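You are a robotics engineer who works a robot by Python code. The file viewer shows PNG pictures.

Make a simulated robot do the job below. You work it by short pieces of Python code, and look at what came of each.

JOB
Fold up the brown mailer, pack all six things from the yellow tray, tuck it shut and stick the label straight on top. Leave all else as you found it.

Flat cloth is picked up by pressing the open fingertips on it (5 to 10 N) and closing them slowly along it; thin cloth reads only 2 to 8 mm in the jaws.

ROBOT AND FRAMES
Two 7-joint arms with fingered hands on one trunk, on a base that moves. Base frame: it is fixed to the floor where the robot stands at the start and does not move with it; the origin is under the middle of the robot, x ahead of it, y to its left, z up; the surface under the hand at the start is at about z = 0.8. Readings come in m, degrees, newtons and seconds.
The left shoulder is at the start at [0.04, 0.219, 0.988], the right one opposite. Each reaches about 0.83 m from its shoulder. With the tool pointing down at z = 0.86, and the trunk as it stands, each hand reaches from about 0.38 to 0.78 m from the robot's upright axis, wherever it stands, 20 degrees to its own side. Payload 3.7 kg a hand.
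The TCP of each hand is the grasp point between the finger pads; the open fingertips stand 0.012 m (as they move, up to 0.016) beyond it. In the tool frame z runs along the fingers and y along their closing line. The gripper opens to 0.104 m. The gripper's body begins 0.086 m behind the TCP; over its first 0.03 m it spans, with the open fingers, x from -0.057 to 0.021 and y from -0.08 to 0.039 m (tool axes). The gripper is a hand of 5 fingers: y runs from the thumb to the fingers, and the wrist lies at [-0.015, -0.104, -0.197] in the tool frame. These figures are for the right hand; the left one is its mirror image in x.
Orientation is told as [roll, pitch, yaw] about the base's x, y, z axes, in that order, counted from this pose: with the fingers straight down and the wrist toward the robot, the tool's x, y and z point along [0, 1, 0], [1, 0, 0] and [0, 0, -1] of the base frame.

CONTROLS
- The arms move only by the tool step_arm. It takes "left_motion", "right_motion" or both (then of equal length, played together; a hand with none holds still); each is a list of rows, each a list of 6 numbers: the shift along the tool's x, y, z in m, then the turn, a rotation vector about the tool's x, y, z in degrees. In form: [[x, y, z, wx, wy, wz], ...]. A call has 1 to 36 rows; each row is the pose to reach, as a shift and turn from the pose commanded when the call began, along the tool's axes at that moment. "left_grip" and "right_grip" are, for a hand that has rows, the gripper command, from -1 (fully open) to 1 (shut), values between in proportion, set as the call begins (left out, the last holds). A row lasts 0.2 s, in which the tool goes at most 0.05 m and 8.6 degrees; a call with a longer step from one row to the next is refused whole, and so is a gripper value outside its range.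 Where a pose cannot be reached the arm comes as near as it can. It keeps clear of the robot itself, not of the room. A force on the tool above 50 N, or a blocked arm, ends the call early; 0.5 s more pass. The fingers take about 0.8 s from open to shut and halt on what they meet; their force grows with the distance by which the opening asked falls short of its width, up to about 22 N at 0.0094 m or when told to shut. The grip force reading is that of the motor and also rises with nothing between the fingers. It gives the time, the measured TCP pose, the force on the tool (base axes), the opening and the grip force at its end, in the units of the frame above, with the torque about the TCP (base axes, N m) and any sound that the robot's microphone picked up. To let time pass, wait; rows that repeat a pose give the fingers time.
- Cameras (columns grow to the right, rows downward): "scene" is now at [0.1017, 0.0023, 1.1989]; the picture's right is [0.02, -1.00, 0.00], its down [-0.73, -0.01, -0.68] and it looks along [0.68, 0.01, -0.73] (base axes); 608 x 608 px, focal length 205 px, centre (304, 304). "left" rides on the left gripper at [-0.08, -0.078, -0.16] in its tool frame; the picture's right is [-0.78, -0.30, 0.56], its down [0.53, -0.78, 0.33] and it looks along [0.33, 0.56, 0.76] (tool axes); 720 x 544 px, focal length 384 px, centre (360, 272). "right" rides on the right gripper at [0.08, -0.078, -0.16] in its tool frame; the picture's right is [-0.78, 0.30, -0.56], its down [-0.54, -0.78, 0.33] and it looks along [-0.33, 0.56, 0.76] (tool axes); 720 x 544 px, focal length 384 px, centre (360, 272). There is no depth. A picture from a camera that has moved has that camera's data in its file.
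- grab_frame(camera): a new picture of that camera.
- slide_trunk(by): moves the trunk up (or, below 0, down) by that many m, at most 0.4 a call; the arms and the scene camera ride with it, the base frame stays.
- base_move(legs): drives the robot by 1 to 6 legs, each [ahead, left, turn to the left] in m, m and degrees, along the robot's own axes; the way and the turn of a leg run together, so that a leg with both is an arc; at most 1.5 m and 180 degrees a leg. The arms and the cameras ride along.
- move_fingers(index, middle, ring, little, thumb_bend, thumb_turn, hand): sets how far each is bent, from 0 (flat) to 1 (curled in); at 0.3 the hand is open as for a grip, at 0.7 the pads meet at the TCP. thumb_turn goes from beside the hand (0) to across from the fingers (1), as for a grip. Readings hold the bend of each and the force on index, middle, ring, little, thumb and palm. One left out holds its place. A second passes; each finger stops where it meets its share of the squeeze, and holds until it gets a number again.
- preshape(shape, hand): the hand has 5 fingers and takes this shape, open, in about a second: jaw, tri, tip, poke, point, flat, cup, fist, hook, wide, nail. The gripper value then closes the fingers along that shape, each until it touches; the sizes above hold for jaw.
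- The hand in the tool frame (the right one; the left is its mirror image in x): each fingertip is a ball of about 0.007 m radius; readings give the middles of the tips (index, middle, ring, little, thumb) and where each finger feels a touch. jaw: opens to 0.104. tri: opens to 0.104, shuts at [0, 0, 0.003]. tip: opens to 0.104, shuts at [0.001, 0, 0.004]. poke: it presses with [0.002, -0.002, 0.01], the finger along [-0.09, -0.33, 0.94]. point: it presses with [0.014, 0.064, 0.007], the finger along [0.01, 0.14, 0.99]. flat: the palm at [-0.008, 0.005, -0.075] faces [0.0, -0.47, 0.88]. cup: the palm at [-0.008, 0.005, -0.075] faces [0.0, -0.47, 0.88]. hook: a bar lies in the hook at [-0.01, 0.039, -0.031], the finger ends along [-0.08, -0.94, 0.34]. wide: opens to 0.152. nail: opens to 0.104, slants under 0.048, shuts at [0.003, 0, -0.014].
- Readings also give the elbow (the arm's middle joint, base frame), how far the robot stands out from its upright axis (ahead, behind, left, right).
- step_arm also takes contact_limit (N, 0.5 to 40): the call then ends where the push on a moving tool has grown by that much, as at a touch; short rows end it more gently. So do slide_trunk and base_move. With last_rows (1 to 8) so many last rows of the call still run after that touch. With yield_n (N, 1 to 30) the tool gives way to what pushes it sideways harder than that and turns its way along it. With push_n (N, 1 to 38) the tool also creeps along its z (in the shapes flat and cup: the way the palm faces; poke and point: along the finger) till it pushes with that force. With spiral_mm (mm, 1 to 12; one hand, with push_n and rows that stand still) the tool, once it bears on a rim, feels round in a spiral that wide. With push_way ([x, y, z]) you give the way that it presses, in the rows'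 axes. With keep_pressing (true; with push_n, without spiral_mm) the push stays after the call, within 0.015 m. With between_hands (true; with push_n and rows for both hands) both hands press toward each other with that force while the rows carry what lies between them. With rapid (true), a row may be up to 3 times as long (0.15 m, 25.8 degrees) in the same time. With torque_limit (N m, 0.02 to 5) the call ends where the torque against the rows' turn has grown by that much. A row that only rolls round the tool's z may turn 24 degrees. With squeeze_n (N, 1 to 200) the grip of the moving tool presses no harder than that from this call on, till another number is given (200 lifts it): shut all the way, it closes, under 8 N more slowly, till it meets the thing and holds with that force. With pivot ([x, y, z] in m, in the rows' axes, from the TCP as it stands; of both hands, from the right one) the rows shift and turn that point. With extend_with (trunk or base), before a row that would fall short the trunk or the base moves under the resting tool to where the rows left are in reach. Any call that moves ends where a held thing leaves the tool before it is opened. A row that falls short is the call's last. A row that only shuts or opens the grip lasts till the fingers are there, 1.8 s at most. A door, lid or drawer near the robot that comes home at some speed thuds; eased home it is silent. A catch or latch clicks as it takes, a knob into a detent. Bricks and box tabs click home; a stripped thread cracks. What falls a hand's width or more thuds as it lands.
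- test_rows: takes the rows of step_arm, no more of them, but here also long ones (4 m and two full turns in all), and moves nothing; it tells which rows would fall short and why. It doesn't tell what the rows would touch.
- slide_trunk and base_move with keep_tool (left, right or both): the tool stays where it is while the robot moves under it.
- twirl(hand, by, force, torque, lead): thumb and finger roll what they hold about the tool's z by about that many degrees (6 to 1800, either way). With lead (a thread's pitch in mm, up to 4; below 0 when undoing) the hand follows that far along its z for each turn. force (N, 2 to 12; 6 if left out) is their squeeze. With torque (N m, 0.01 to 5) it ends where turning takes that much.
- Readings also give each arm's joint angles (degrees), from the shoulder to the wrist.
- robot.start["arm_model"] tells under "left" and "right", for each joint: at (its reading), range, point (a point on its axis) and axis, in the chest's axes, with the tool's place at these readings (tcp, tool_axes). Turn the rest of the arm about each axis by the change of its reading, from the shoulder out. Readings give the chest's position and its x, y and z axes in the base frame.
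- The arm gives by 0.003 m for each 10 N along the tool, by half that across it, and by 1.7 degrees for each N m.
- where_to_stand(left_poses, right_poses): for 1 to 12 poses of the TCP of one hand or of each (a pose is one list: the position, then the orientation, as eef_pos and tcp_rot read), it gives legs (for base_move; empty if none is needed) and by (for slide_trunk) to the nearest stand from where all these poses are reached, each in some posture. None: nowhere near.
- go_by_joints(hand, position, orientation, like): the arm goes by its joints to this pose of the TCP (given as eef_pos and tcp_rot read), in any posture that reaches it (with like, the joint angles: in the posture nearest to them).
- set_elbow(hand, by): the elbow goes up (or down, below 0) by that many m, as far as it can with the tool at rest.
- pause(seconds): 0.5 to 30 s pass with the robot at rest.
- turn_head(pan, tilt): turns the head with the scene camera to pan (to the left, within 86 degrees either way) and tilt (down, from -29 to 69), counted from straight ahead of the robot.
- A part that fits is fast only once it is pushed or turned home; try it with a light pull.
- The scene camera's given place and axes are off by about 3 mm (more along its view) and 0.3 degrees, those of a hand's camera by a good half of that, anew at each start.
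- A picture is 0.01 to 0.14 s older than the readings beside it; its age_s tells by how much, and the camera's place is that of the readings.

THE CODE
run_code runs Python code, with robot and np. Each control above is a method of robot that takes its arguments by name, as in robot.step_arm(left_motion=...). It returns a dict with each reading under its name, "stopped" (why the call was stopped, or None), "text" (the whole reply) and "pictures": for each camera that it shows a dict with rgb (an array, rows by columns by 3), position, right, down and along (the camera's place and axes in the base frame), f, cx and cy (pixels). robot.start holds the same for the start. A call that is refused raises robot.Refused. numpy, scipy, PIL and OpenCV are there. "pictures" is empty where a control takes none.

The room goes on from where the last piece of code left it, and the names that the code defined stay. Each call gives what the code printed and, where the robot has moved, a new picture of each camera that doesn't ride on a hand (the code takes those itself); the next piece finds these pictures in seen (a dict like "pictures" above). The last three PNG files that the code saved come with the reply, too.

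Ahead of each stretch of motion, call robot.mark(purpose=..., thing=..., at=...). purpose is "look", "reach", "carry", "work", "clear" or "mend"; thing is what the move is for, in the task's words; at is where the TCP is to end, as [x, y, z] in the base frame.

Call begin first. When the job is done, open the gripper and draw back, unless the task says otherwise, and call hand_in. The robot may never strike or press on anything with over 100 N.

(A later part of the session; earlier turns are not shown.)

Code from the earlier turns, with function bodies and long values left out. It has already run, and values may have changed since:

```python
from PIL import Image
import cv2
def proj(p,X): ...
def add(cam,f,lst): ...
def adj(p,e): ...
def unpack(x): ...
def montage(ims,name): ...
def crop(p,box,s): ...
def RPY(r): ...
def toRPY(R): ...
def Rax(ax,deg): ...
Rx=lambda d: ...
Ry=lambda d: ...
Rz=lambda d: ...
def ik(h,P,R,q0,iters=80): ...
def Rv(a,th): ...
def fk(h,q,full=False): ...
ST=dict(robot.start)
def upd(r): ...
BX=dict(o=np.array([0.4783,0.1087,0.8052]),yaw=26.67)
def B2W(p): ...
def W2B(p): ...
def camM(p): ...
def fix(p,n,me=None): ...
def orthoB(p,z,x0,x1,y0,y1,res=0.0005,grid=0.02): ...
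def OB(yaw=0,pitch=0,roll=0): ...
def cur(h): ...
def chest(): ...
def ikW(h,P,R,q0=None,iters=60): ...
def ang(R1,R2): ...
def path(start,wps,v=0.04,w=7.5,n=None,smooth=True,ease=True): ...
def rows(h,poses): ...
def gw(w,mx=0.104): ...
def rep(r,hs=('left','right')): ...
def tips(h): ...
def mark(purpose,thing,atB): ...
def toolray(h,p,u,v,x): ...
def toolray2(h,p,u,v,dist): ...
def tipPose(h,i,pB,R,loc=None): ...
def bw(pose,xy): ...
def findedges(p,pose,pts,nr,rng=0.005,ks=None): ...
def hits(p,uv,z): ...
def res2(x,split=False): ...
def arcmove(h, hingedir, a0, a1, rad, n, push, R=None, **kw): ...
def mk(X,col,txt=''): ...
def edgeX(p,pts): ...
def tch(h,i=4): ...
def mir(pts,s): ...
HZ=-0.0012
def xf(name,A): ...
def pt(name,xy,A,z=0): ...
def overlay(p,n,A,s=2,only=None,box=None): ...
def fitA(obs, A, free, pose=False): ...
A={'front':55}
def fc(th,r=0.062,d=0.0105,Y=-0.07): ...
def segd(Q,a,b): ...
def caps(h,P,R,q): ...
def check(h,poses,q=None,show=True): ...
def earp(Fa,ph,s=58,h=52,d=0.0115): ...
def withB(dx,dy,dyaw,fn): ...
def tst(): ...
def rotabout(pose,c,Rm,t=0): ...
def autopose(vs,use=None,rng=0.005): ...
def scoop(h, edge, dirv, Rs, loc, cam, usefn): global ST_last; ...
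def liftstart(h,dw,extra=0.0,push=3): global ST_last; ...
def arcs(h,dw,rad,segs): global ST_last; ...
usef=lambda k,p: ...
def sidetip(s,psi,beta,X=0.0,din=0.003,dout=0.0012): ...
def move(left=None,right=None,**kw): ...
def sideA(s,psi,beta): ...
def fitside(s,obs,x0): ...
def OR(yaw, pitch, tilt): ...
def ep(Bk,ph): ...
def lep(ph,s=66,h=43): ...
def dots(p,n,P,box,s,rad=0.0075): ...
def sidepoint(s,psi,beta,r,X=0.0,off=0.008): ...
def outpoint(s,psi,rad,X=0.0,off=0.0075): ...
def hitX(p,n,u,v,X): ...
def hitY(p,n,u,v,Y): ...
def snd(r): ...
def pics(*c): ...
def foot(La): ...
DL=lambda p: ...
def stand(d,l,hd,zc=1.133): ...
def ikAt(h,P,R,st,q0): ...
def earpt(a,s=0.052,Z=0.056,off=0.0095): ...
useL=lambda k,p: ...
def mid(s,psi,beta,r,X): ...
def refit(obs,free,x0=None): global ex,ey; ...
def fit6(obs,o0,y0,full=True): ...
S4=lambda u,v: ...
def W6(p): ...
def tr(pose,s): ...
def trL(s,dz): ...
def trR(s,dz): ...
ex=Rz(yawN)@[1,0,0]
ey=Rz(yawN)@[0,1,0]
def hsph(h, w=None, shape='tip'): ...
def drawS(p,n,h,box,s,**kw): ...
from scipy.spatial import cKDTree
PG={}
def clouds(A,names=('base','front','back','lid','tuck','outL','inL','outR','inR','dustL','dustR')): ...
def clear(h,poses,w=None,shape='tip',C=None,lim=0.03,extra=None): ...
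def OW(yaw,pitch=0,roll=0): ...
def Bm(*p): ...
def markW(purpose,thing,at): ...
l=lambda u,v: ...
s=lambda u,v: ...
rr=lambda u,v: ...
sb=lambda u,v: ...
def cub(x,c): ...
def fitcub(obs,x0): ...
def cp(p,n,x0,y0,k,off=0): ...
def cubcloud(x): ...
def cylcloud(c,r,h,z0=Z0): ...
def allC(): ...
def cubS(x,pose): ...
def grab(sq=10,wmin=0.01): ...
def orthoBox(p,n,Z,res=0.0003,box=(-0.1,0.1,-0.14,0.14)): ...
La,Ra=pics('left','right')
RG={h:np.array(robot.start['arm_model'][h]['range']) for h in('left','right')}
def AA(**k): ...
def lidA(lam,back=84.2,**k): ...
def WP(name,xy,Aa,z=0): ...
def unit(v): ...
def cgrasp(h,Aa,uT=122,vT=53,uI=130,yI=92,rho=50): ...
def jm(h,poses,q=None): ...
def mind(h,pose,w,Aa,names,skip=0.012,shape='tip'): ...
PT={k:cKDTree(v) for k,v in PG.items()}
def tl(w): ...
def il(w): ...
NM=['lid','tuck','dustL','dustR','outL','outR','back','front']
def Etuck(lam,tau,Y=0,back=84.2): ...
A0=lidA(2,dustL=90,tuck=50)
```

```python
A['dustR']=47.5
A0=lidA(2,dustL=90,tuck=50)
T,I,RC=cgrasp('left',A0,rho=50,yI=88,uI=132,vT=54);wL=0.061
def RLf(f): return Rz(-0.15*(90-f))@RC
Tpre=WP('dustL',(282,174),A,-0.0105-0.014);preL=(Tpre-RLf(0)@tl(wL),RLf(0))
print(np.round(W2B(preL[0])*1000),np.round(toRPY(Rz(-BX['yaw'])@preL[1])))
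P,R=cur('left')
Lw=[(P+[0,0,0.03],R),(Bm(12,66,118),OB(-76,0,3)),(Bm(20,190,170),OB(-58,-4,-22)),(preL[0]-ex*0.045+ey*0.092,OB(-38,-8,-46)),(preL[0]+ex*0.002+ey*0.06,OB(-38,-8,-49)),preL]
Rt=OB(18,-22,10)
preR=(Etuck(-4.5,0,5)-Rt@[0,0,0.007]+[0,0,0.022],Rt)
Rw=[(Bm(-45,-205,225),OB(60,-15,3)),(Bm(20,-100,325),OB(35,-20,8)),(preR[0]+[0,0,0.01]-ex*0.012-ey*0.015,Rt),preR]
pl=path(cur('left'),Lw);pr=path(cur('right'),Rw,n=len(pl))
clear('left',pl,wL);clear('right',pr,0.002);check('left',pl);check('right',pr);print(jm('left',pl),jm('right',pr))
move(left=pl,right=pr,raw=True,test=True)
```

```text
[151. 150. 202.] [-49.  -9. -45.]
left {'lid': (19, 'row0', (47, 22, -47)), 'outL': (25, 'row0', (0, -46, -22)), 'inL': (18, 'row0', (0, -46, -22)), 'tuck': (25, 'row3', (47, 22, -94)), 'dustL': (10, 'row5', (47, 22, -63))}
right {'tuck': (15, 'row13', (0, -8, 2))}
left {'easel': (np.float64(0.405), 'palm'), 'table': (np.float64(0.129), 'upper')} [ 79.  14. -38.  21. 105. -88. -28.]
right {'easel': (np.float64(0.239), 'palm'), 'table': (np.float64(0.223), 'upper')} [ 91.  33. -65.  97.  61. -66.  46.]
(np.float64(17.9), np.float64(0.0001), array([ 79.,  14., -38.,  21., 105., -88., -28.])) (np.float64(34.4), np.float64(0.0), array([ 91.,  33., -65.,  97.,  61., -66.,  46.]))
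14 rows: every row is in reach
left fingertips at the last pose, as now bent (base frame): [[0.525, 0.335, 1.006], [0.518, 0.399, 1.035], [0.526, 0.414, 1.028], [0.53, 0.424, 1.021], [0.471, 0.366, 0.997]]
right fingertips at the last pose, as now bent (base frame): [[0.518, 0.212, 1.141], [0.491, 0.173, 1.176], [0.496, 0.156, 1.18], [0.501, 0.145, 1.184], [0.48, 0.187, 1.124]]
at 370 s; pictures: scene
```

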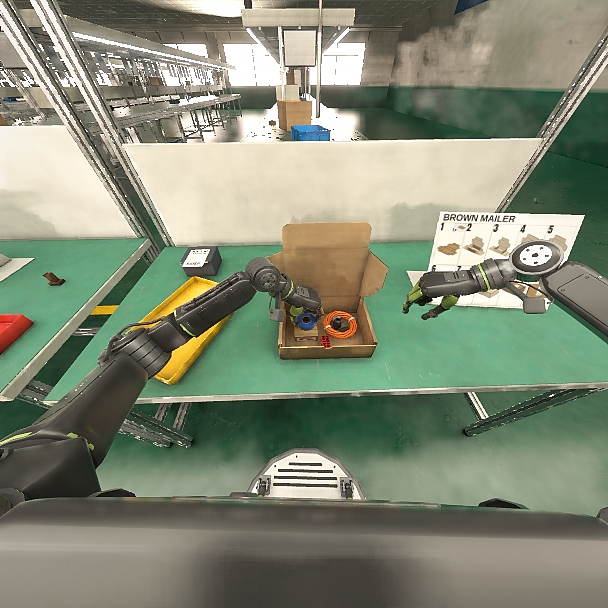

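```python
def RLf(f): return Rz(-0.11*(90-f))@RC
Tpre=WP('dustL',(282,175),A,-0.0105-0.013);preL=(Tpre-RLf(0)@tl(wL),RLf(0))
Lw=[(P+[0,0,0.03],R),(Bm(8,66,118),OB(-76,0,3)),(Bm(5,195,168),OB(-56,-4,-22)),(preL[0]-ex*0.06+ey*0.098,OB(-34,-8,-46)),(preL[0]+ex*0.0+ey*0.065,OB(-35,-8,-49)),preL]
pl=path(cur('left'),Lw);pr=path(cur('right'),Rw,n=len(pl)+1)
clear('left',pl,wL);print(jm('left',pl))
markW('reach','brown mailer tuck flap and dust flap',preR[0])
move(left=[(P,R)]*2+pl,right=[cur('right')]+pr,raw=True,lg=gw(wL),rg=1,squeeze_n=200)
La,Ra,Sa=pics('left','right','scene');montage([crop(La,(0,0,720,544),1.3),crop(Ra,(0,0,720,544),1.3)],'m.png');crop(Sa,(200,130,440,380),4).save('s.png')
print(ST['left_fingertips'],ST['right_fingertips'])
```

```text
left {'lid': (19, 'row0', (47, 22, -47)), 'outL': (25, 'row0', (0, -46, -22)), 'inL': (18, 'row0', (0, -46, -22)), 'dustL': (13, 'row14', (0, -38, 2))}
(np.float64(29.9), np.float64(0.0002), array([ 74.,  19., -37.,  33., 105., -84., -20.]))
   left joints allow a turn about the tool's z of : [10.0, -90.0]
   right joints allow a turn about the tool's z of : [140.0, -120.0]
L t=376.0 B [153.  155.2 203.7] rpy [-49.1  -8.9 -41.1] F [1.2 0.6 0.7] w 0.0624 ff [0.0, 0.0, 0.0, 0.0, 0.0, 0.0]
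R t=376.0 B [108.6   4.  333.6] rpy [  9.6 -21.9  18.5] F [ 0.4  0.7 -0.8] w 0.0001 ff [0.0, 0.1, 0.0, 0.1, 0.0, 0.0]
[[-0.0004, 0.0384, 0.0042], [0.0096, -0.0033, -0.0471], [0.0253, -0.007, -0.0566], [0.0371, -0.0089, -0.0618], [0.0002, -0.0388, 0.0027]] [[0.0025, -0.0042, 0.0008], [-0.0088, -0.0048, -0.0473], [-0.0248, -0.007, -0.0559], [-0.0357, -0.0075, -0.062], [-0.0078, 0.0005, 0.0012]]
at 377 s; pictures: scene, m.png, s.png
```

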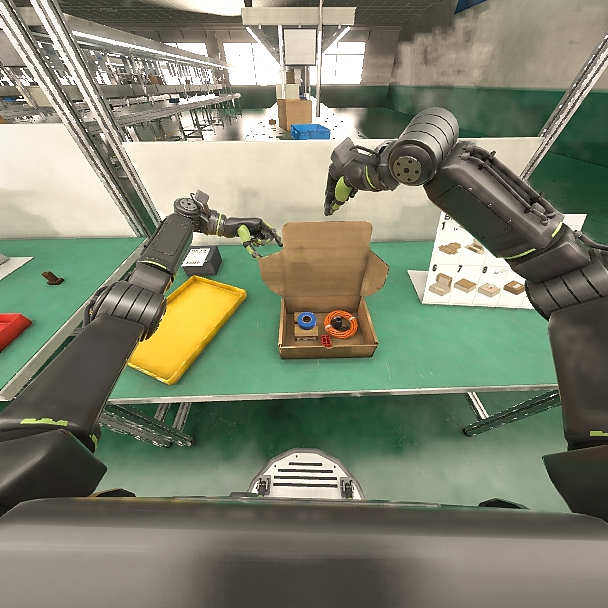

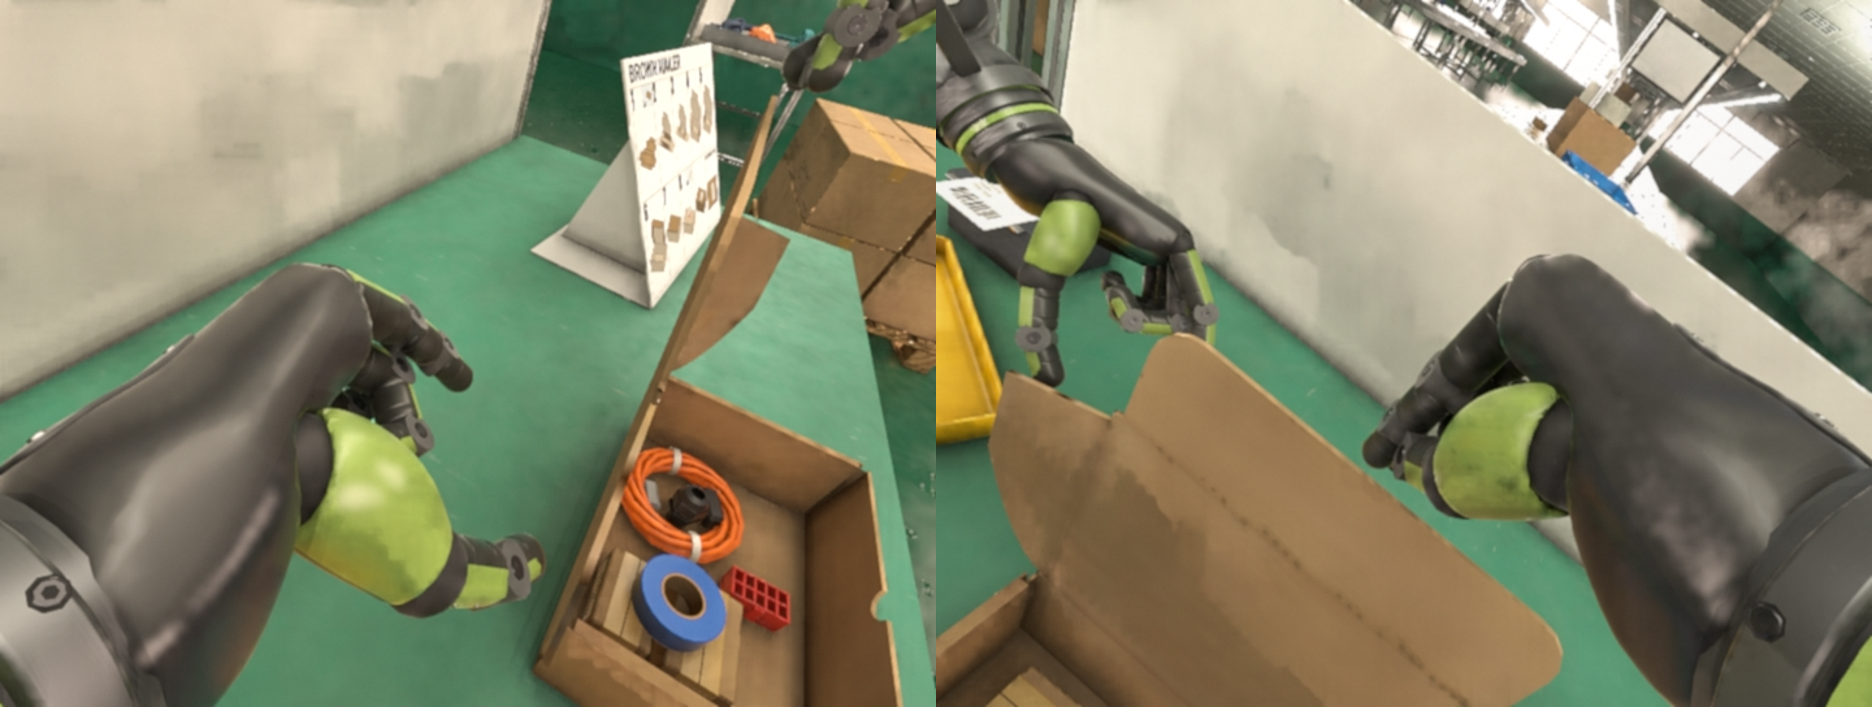

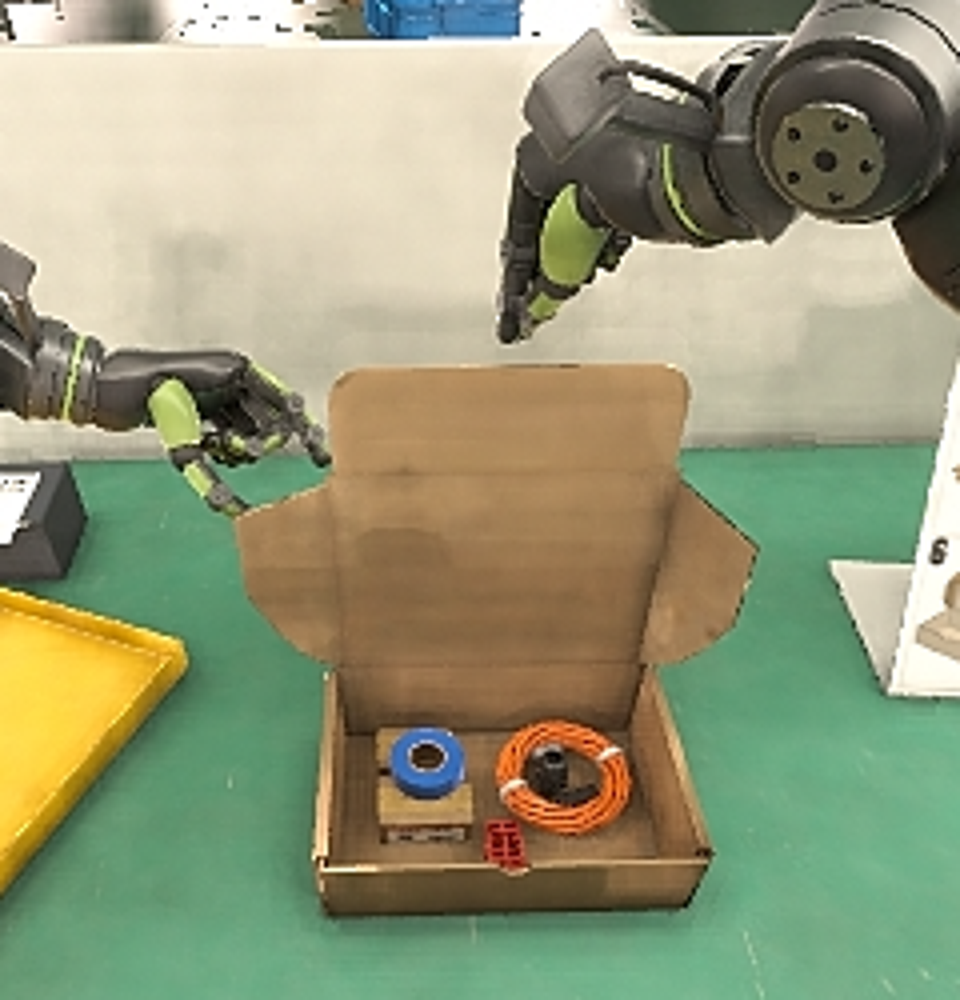

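```python
print(np.round(tips('right')*1000,1)[[0,4]],np.round(tips('left')*1000,1)[[0,4]],np.round(W2B(Etuck(-4.5,0,0))*1000,1))
L15,R15,S15=La,Ra,Sa
def ov(p,n,box,s,only,hs=()):
    im=np.array(overlay(p,n,A,s,only=only,box=box));c=fix(p,n)
    for h in hs:
        for q in tips(h)[[0,4]]:
            W=B2W(q);u,v=(proj(c,W)-box[:2])*s;d=(W-c['position'])@c['along']
            if d>0.03:cv2.circle(im,(int(u),int(v)),max(1,int(0.007/d*c['f']*s)),(255,0,0),1)
    return Image.fromarray(im)
montage([ov(La,'L',(380,0,720,544),2,['lid','tuck','dustL','dustR'],('left','right')),ov(Ra,'R',(0,200,520,544),2.2,['lid','tuck','dustL'],('left','right'))],'m.png')
```

```text
[[104.2   5.2 331.7]
 [112.3  -2.7 331.5]] [[179.6 127.4 207.2]
 [123.1 178.8 195.8]] [111.1   0.  305.2]
at 377 s; pictures: m.png
```

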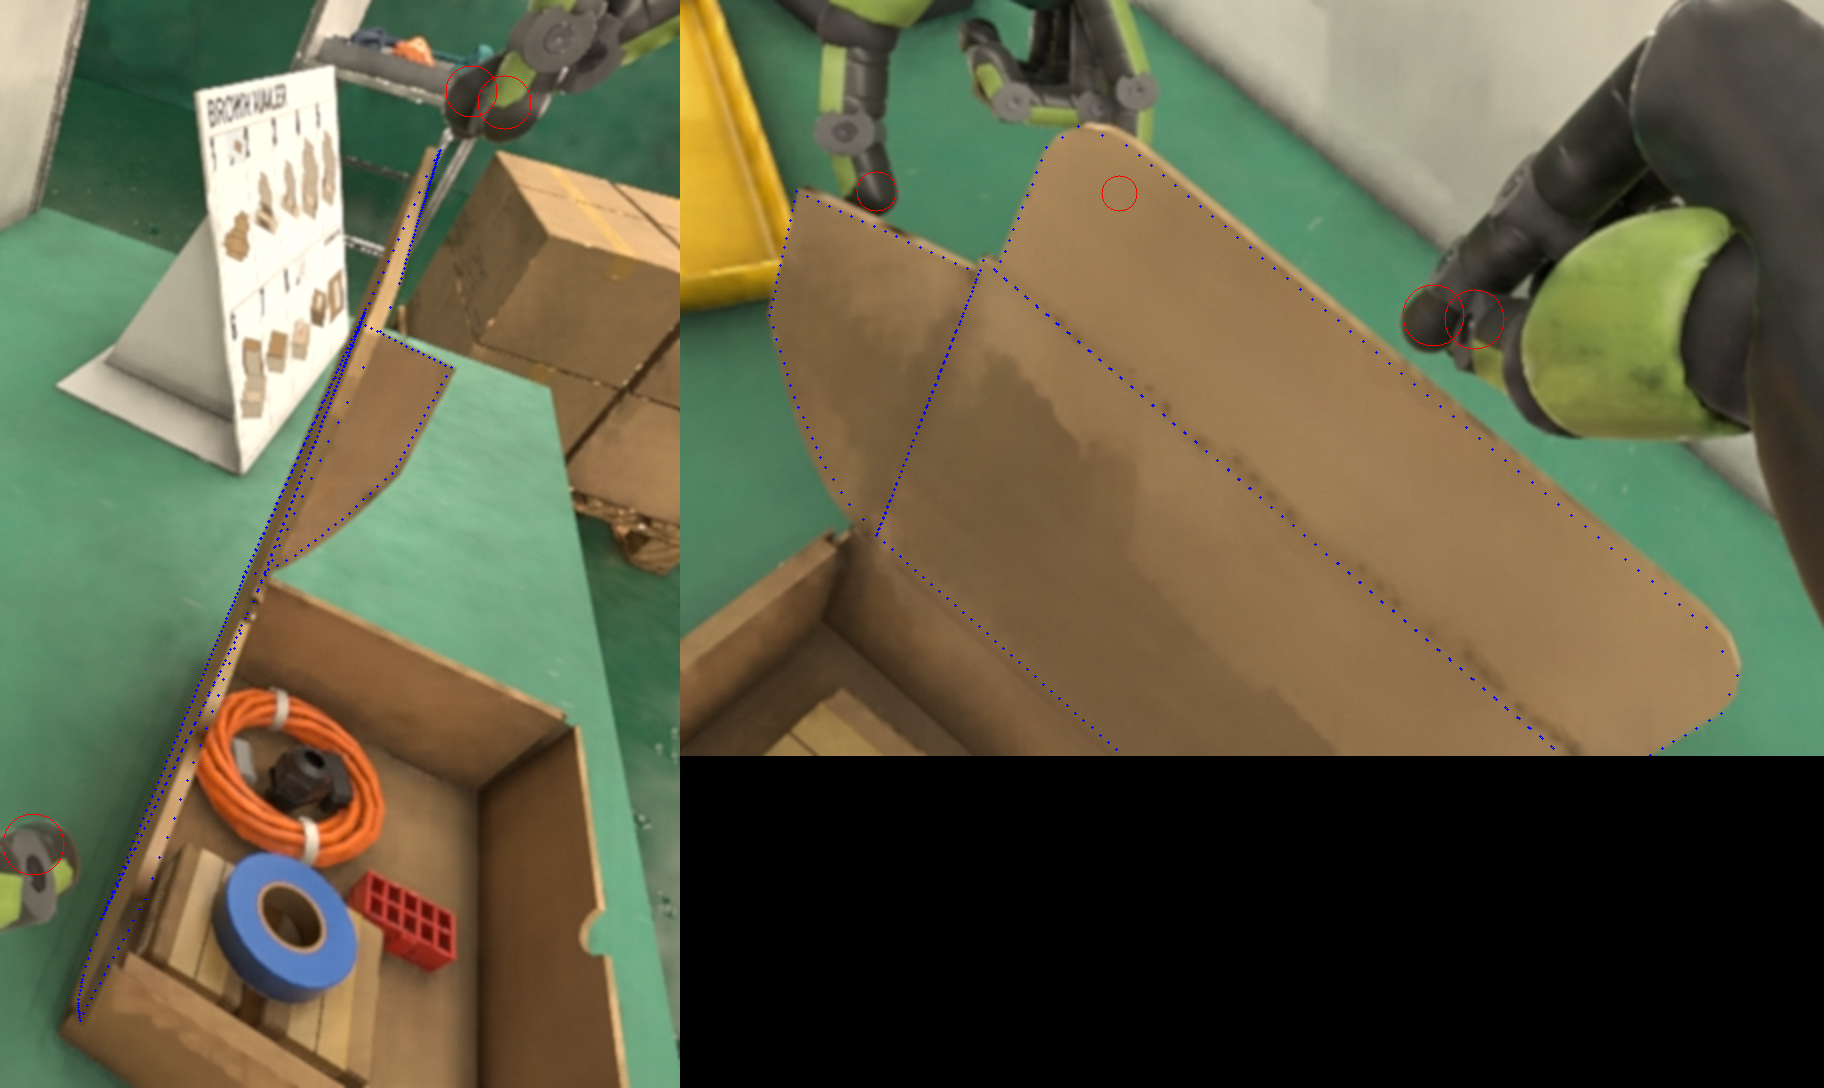

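```python
P,R=cur('right');mid=tips('right')[[0,4]].mean(0)
tg=np.array([0.1122,0.010,0.3105])
d_=B2W(tg)-B2W(mid)
markW('reach','brown mailer tuck flap',P+d_)
move(right=[(P+d_+[0,0,0.007],R),(P+d_+[0,0,0.003],R),(P+d_,R),(P+d_-[0,0,0.003],R)],raw=True,contact_limit=2.5)
print(np.round(tips('right')*1000,1)[[0,4]])
La,=pics('left');crop(La,(520,0,720,170),4).save('l.png')
```

```text
STOPPED: stopped in row 4 (right hand): the force on the tool changed by as much as was asked; the commanded pose now lies on the row's line, as far along as the tool got
   right joints allow a turn about the tool's z of : [140.0, -110.0]
   stopped in row 4 (right hand) : the force on the tool changed by as much as was asked; the commanded pose now lies on the row's line, as far along as the tool got
R t=378.5 B [112.9  12.9 314.8] rpy [  9.6 -22.1  18.5] F [ 0.1 -0.9  0.9] w 0.0001 ff [0.1, 0.0, 0.1, 0.0, 0.0, 0.1]
[[109.4  15.8 311.9]
 [116.1   6.1 312.3]]
at 379 s; pictures: scene, l.png
```

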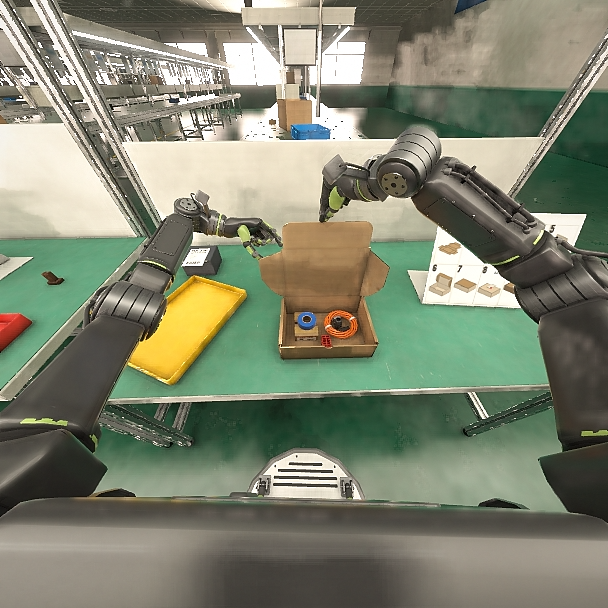

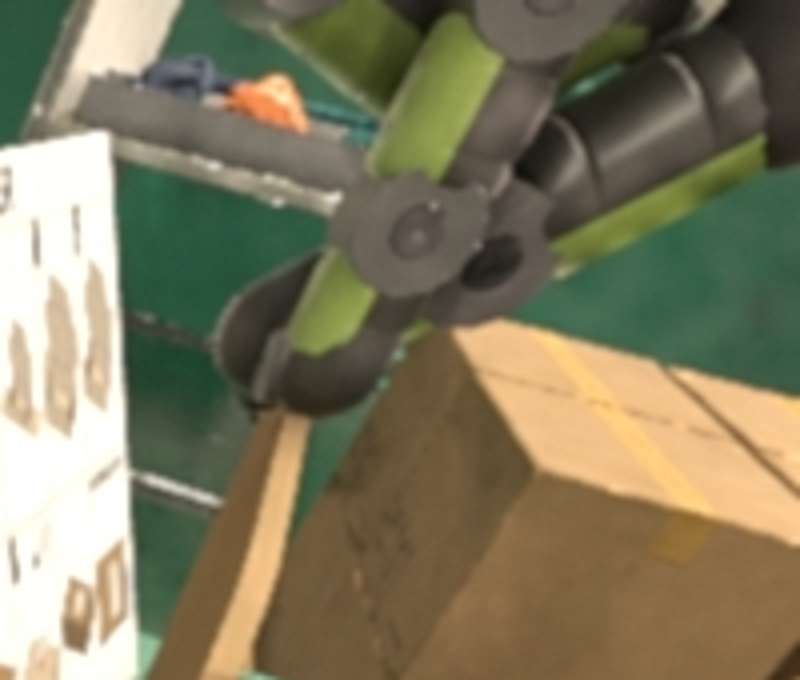

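```python
P0t,R0t=cur('right');E0t=Etuck(-4.5,0);Hh=WP('lid',(160,0),A)
def tuckP(lam,tau,c):
    E=Etuck(lam,tau);return (P0t+E-E0t+unit(Hh-E)*c/1000,R0t)
seq=[(-3.5,0,1.5),(-1,1,3),(0,5,4.5),(0,12,5.5),(0,21,5.5),(0,31,5),(1,41,4),(2,48,3.5)]
ps=[tuckP(*a) for a in seq]
markW('work','brown mailer tuck flap',ps[-1][0])
move(right=ps,raw=True)
print(np.round(tips('right')*1000,1)[[0,4]],ST['right_touch'])
La,Ra,Sa=pics('left','right','scene');montage([crop(La,(300,0,720,544),1.6),crop(Ra,(0,100,720,544),1.5)],'m.png')
```

```text
right_touch : [None, None, None, None, [-0.0033, -0.0097, -0.0202]]
   right joints allow a turn about the tool's z of : [160.0, -210.0]
R t=380.6 B [ 36.7  13.  287.5] rpy [  9.6 -21.9  18.4] F [ 2.5 -0.4  1.8] w 0.0001 ff [0.1, 0.0, 0.1, 0.0, 3.7, 0.1]
[[ 31.6  14.2 284.8]
 [ 41.9   7.4 287.2]] [None, None, None, None, [-0.0033, -0.0097, -0.0202]]
at 381 s; pictures: scene, m.png
```

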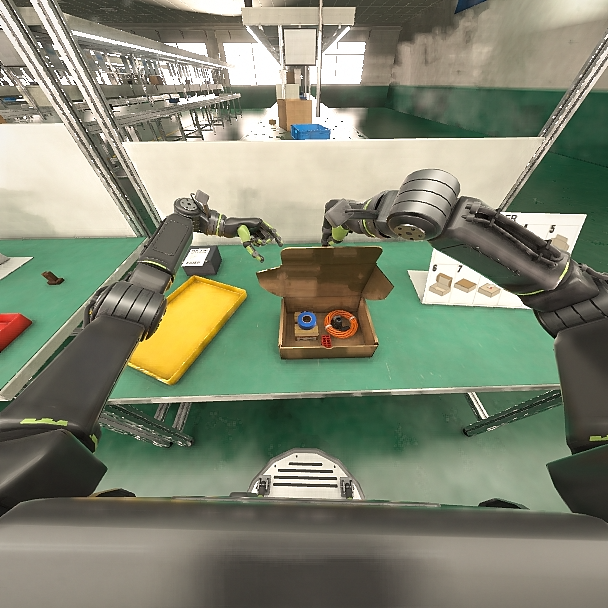

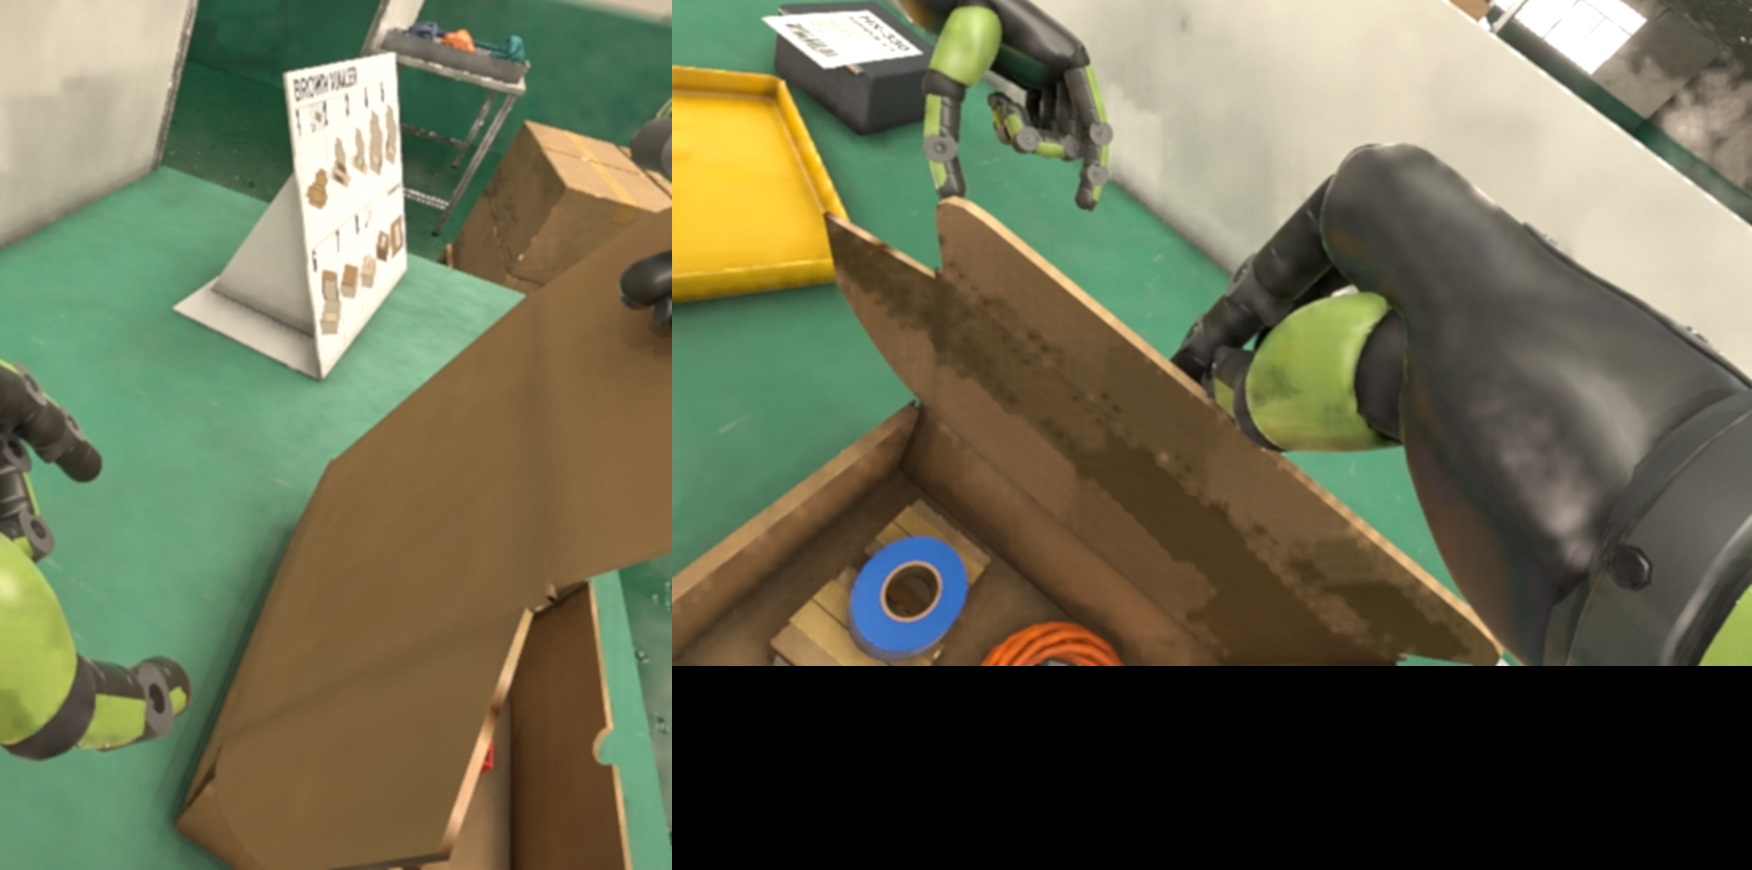

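```python
lb=lambda u,v:(u/1.6+300,v/1.6);rb=lambda u,v:((u-672)/1.5,v/1.5+100)
crop(Sa,(250,210,400,370),7).save('s.png')
obs=[(La,'L','lid',(160,-117),*lb(330,460)),(La,'L','lid',(323,-117),*lb(525,295)),(La,'L','lid',(323,115),*lb(550,597)),(La,'L','dustL',(294,183),*lb(447,858)),(La,'L','base',(85,129),*lb(177,823)),
(Ra,'R','dustL',(294,183),*rb(827,213)),(Ra,'R','lid',(160,117),*rb(918,404)),(Ra,'R','base',(84,120.5),*rb(902,467)),(Ra,'R','lid',(323,115),*rb(940,272)),(Ra,'R','tuck',(387,106),*rb(945,200)),(Ra,'R','tuck',(387,-106),*rb(1500,650))]
BXs={k:np.copy(v) for k,v in BX.items()};As=dict(A)
refit(obs,['back','lid','tuck','dustL'])
montage([ov(La,'L',(300,0,720,544),1.6,['lid','tuck','dustL','back'],('left','right')),ov(Sa,'S',(250,210,400,370),5.4,['lid','tuck','dustL','dustR','front'])],'m.png')
```

```text
{'back': np.float64(92.2), 'lid': np.float64(12.4), 'tuck': np.float64(8.7), 'dustL': np.float64(-1.3)} {'o': array([0.39757324, 0.16493404, 0.803     ]), 'yaw': np.float64(17.045837411349066)} res [ 0.2  4.2 -0.3  0.5 -1.6  0.8 -1.3 -0.3 -2.9  2.  -2.2  0.4  5.   7.4
 -2.3  0.8 -0.4  2.1  0.1  1.6 -1.  -1.1]
at 381 s; pictures: s.png, m.png
```

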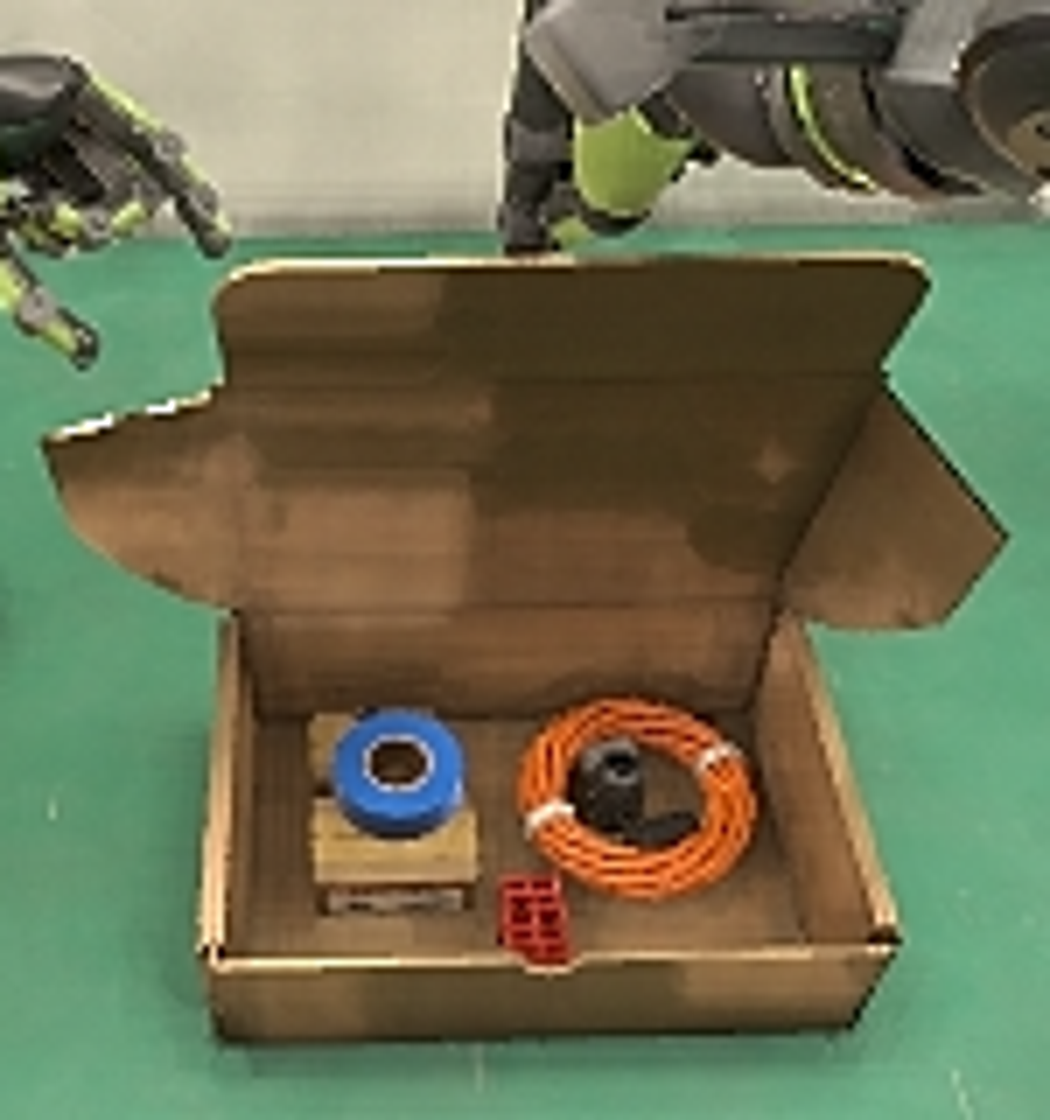

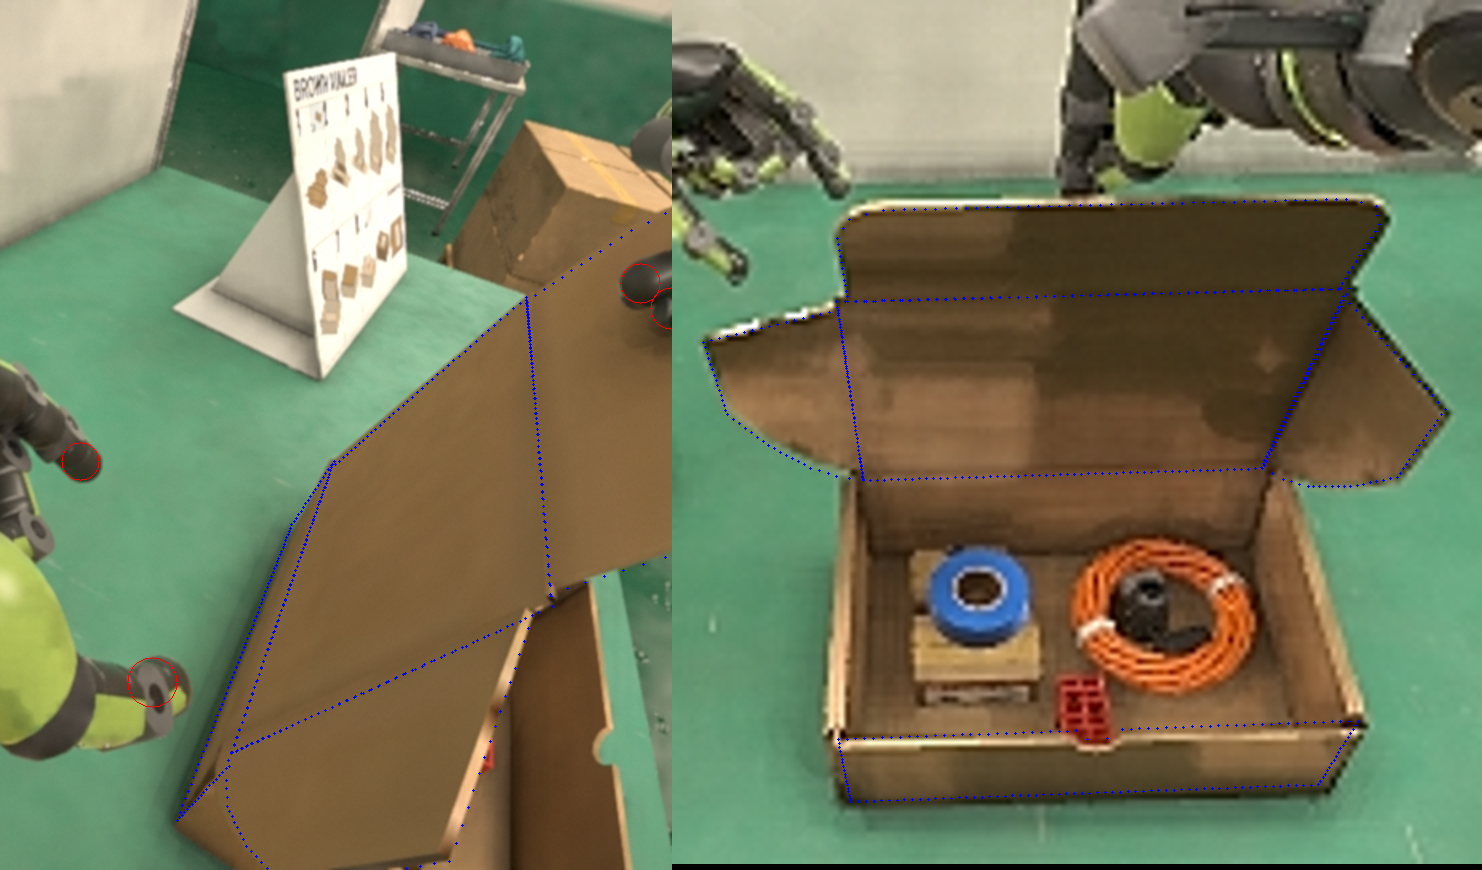

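```python
BX['o']=BXs['o'].copy();BX['yaw']=float(BXs['yaw']);ex=Rz(BX['yaw'])@[1,0,0];ey=Rz(BX['yaw'])@[0,1,0];Anow=dict(A);A.clear();A.update(As)
def rr1(t): return tuple(float(x) if np.ndim(x)==0 else [int(y) for y in x] for x in t)
wS=0.004
for yaw,pitch,roll in[(25,-70,0),(35,-70,0),(45,-80,0),(25,-55,0),(35,-60,30),(45,-65,30),(45,-75,15)]:
    R=OB(yaw,pitch,roll) if roll==0 else Rax(OB(yaw,pitch)[:,2],roll)@OB(yaw,pitch)
    c=[];ps=[]
    for Aa in(lidA(-1,dustL=0),lidA(-1,dustL=100),lidA(8,dustL=48,tuck=70)):
        p=(WP('lid',(290,102),Aa,0.007)-R@il(wS),R);ps.append(p);c.append(mind('right',p,wS,Aa,NM))
    print(yaw,pitch,roll,c,rr1(jm('right',ps)))
print()
for base in[(-27,-8,-49),(-45,-8,-40),(-60,-10,-30),(-45,0,-25)]:
  for k_ in(0.3,0.5):
    c=[];ps=[]
    for lam,tau in[(-3,0),(8,35),(8,70),(3,92),(-2,112)]:
        Aa=lidA(lam,dustL=48,tuck=tau);R=Rax(ey,-k_*(lam+tau))@OB(*base)
        p=(WP('tuck',(323+52,82),Aa,-0.0105)-R@il(wL),R);ps.append(p);c.append(mind('left',p,wL,Aa,NM,skip=-1 if 0 else 0.012)[0])
    th=[np.round(W2B(p[0]+p[1]@tl(wL))*1000) for p in ps]
    print(base,k_,c,rr1(jm('left',ps[:1])),rr1(jm('left',ps)),th[0],th[-1])
```

```text
25 -70 0 [(14, 'lid'), (5, 'dustL'), (-9, 'tuck')] (32.4, 0.0001, [42, 25, -68, 112, -53, -45, 89])
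35 -70 0 [(7, 'lid'), (7, 'lid'), (-10, 'tuck')] (34.1, 0.0002, [32, 24, -52, 110, -47, -21, 82])
45 -80 0 [(-1, 'lid'), (-1, 'lid'), (-4, 'lid')] (31.9, 0.0, [20, 10, -30, 99, -42, 14, 67])
25 -55 0 [(8, 'lid'), (4, 'dustL'), (-11, 'tuck')] (26.7, 0.0, [55, 27, -73, 117, -21, -56, 76])
35 -60 30 [(5, 'lid'), (1, 'dustL'), (-17, 'tuck')] (27.5, 0.0, [48, 23, -69, 116, -28, -62, 97])
45 -65 30 [(1, 'lid'), (1, 'lid'), (-16, 'tuck')] (29.8, 0.0, [37, 24, -57, 114, -29, -39, 94])
45 -75 15 [(-2, 'lid'), (-2, 'lid'), (-6, 'tuck')] (36.4, 0.0002, [22, 15, -38, 106, -46, -7, 85])

(-27, -8, -49) 0.3 [10, 15, 18, 19, 4] (47.4, 0.0, [66, 32, -38, 85, 93, -68, 29]) (24.9, 0.0001, [40, 44, -35, 115, 78, -38, 11]) [ 46. 117. 279.] [ -4. 117. 182.]
(-27, -8, -49) 0.5 [10, 14, 16, 17, 3] (47.0, 0.0, [66, 32, -38, 85, 93, -68, 29]) (22.3, 0.0002, [34, 45, -38, 115, 85, -20, -18]) [ 46. 117. 279.] [ 16. 117. 167.]
(-45, -8, -40) 0.3 [10, 19, 22, 22, 21] (32.4, 0.0, [74, 25, -38, 67, 99, -83, 5]) (32.4, 0.0001, [49, 39, -34, 108, 84, -56, -5]) [ 60. 135. 278.] [  7. 135. 190.]
(-45, -8, -40) 0.5 [10, 17, 21, 22, 22] (32.0, 0.0, [75, 24, -38, 66, 99, -83, 5]) (27.4, 0.0001, [40, 42, -33, 115, 77, -42, -21]) [ 60. 135. 279.] [ 24. 135. 178.]
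(-60, -10, -30) 0.3 [8, 18, 22, 23, 21] (23.9, 0.0001, [80, 19, -40, 54, 100, -91, -16]) (23.9, 0.0001, [55, 37, -36, 104, 85, -66, -19]) [ 76. 147. 276.] [ 22. 147. 197.]
(-60, -10, -30) 0.5 [8, 15, 20, 21, 12] (23.6, 0.0001, [81, 19, -40, 54, 100, -91, -15]) (23.6, 0.0001, [46, 40, -34, 115, 74, -51, -30]) [ 76. 147. 276.] [ 35. 147. 190.]
(-45, 0, -25) 0.3 [9, 18, 22, 23, 22] (27.2, 0.0001, [83, 23, -46, 68, 91, -88, 8]) (26.2, 0.0002, [60, 42, -46, 117, 64, -61, 16]) [ 60. 136. 289.] [  1. 136. 199.]
(-45, 0, -25) 0.5 [9, 16, 20, 22, 22] (26.8, 0.0001, [83, 23, -46, 68, 91, -88, 8]) (16.6, 0.0001, [49, 46, -47, 126, 39, -46, 15]) [ 60. 136. 290.] [ 15. 136. 184.]
at 381 s; pictures: none, as the robot has not moved
```

```python
for yaw,pitch,roll,u in[(22,-78,0,118),(22,-72,-15,118),(28,-75,-25,118),(22,-85,0,118),(25,-70,-30,112)]:
    R=Rax(OB(yaw,pitch)[:,2],roll)@OB(yaw,pitch)
    c=[];ps=[]
    for Aa in(lidA(-1,dustL=0),lidA(-1,dustL=98),lidA(8,dustL=48,tuck=60),lidA(8,dustL=48,tuck=75)):
        p=(WP('lid',(160+u,100),Aa,0.007)-R@il(wS),R);ps.append(p);c.append(mind('right',p,wS,Aa,NM))
    print(yaw,pitch,roll,u,c,rr1(jm('right',ps)))
```

```text
22 -78 0 118 [(11, 'front'), (7, 'dustL'), (14, 'lid'), (7, 'tuck')] (39.1, 0.0, [38, 22, -69, 105, -74, -47, 104])
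22 -72 -15 118 [(17, 'lid'), (2, 'dustL'), (5, 'tuck'), (-10, 'tuck')] (34.4, 0.0, [41, 27, -66, 110, -58, -36, 83])
28 -75 -25 118 [(13, 'lid'), (2, 'dustL'), (-1, 'tuck'), (-9, 'tuck')] (37.8, 0.0, [29, 22, -46, 106, -59, -6, 69])
22 -85 0 118 [(-17, 'front'), (-17, 'front'), (-8, 'front'), (-8, 'front')] (42.4, 0.0, [36, 20, -68, 99, -89, -48, 116])
25 -70 -30 112 [(15, 'lid'), (0, 'dustL'), (-2, 'tuck'), (-14, 'tuck')] (35.0, 0.0001, [40, 30, -60, 109, -43, -18, 60])
at 381 s; pictures: none, as the robot has not moved
```

```python
RS=OB(25,-76,0)
def sup(lam,u=120,Y=99,gap=0): return (WP('lid',(160+u,Y),lidA(lam),0.007+gap)-RS@il(wS),RS)
Rw=[(Bm(78,14,302),OB(18,-24,9)),(Bm(84,22,326),OB(19,-30,7)),(Bm(50,42,315),OB(21,-44,4)),(Bm(40,78,240),OB(24,-66,0)),sup(-3,gap=0.022)]
pr=path(cur('right'),Rw,v=0.035);clear('right',pr[3:],wS);check('right',pr);print(rr1(jm('right',pr)))
r=move(right=pr,raw=True,test=True)
if 'every row' in r['text']:
    markW('mend','brown mailer lid',pr[-1][0])
    move(right=pr,raw=True,rg=gw(wS))
    La,Ra,Sa=pics('left','right','scene');montage([ov(La,'L',(300,0,720,544),1.6,['lid','tuck','dustL','back'],('left','right')),ov(Ra,'R',(0,0,720,544),1.5,['lid','tuck','dustL','back'],('left','right'))],'m.png')
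    print(np.round(tips('right')*1000,1)[[0,4]],ST['right_fingertips'])
```

```text
right {'front': (26, 'row6', (-15, -104, -197)), 'lid': (25, 'row6', (1, 9, 3)), 'dustL': (29, 'row6', (1, 9, 3))}
right {'easel': (np.float64(0.32), 'upper'), 'table': (np.float64(0.059), 'upper')} [ 43.  26. -72. 107. -68. -47. 104.]
(16.0, 0.0001, [43, 26, -72, 107, -68, -47, 104])
10 rows: every row is in reach
right fingertips at the last pose, as now bent (base frame): [[0.423, 0.275, 0.979], [0.394, 0.232, 1.004], [0.397, 0.214, 1.001], [0.401, 0.202, 1.002], [0.433, 0.271, 0.998]]
   right joints allow a turn about the tool's z of : [90.0, -140.0]
R t=385.7 B [ 64.4  97.3 187. ] rpy [ -0.  -76.3  25. ] F [ 0.4  0.1 -0.3] w 0.0021 ff [0.1, 0.0, 0.0, 0.0, 0.1, 0.0]
[[ 63.  100.2 185.7]
 [ 67.1  90.1 186.7]] [[0.0033, -0.0013, 0.0003], [-0.0085, -0.0045, -0.0462], [-0.0252, -0.0067, -0.0564], [-0.0363, -0.008, -0.0626], [-0.0076, -0.0004, -0.0005]]
at 386 s; pictures: scene, m.png
```

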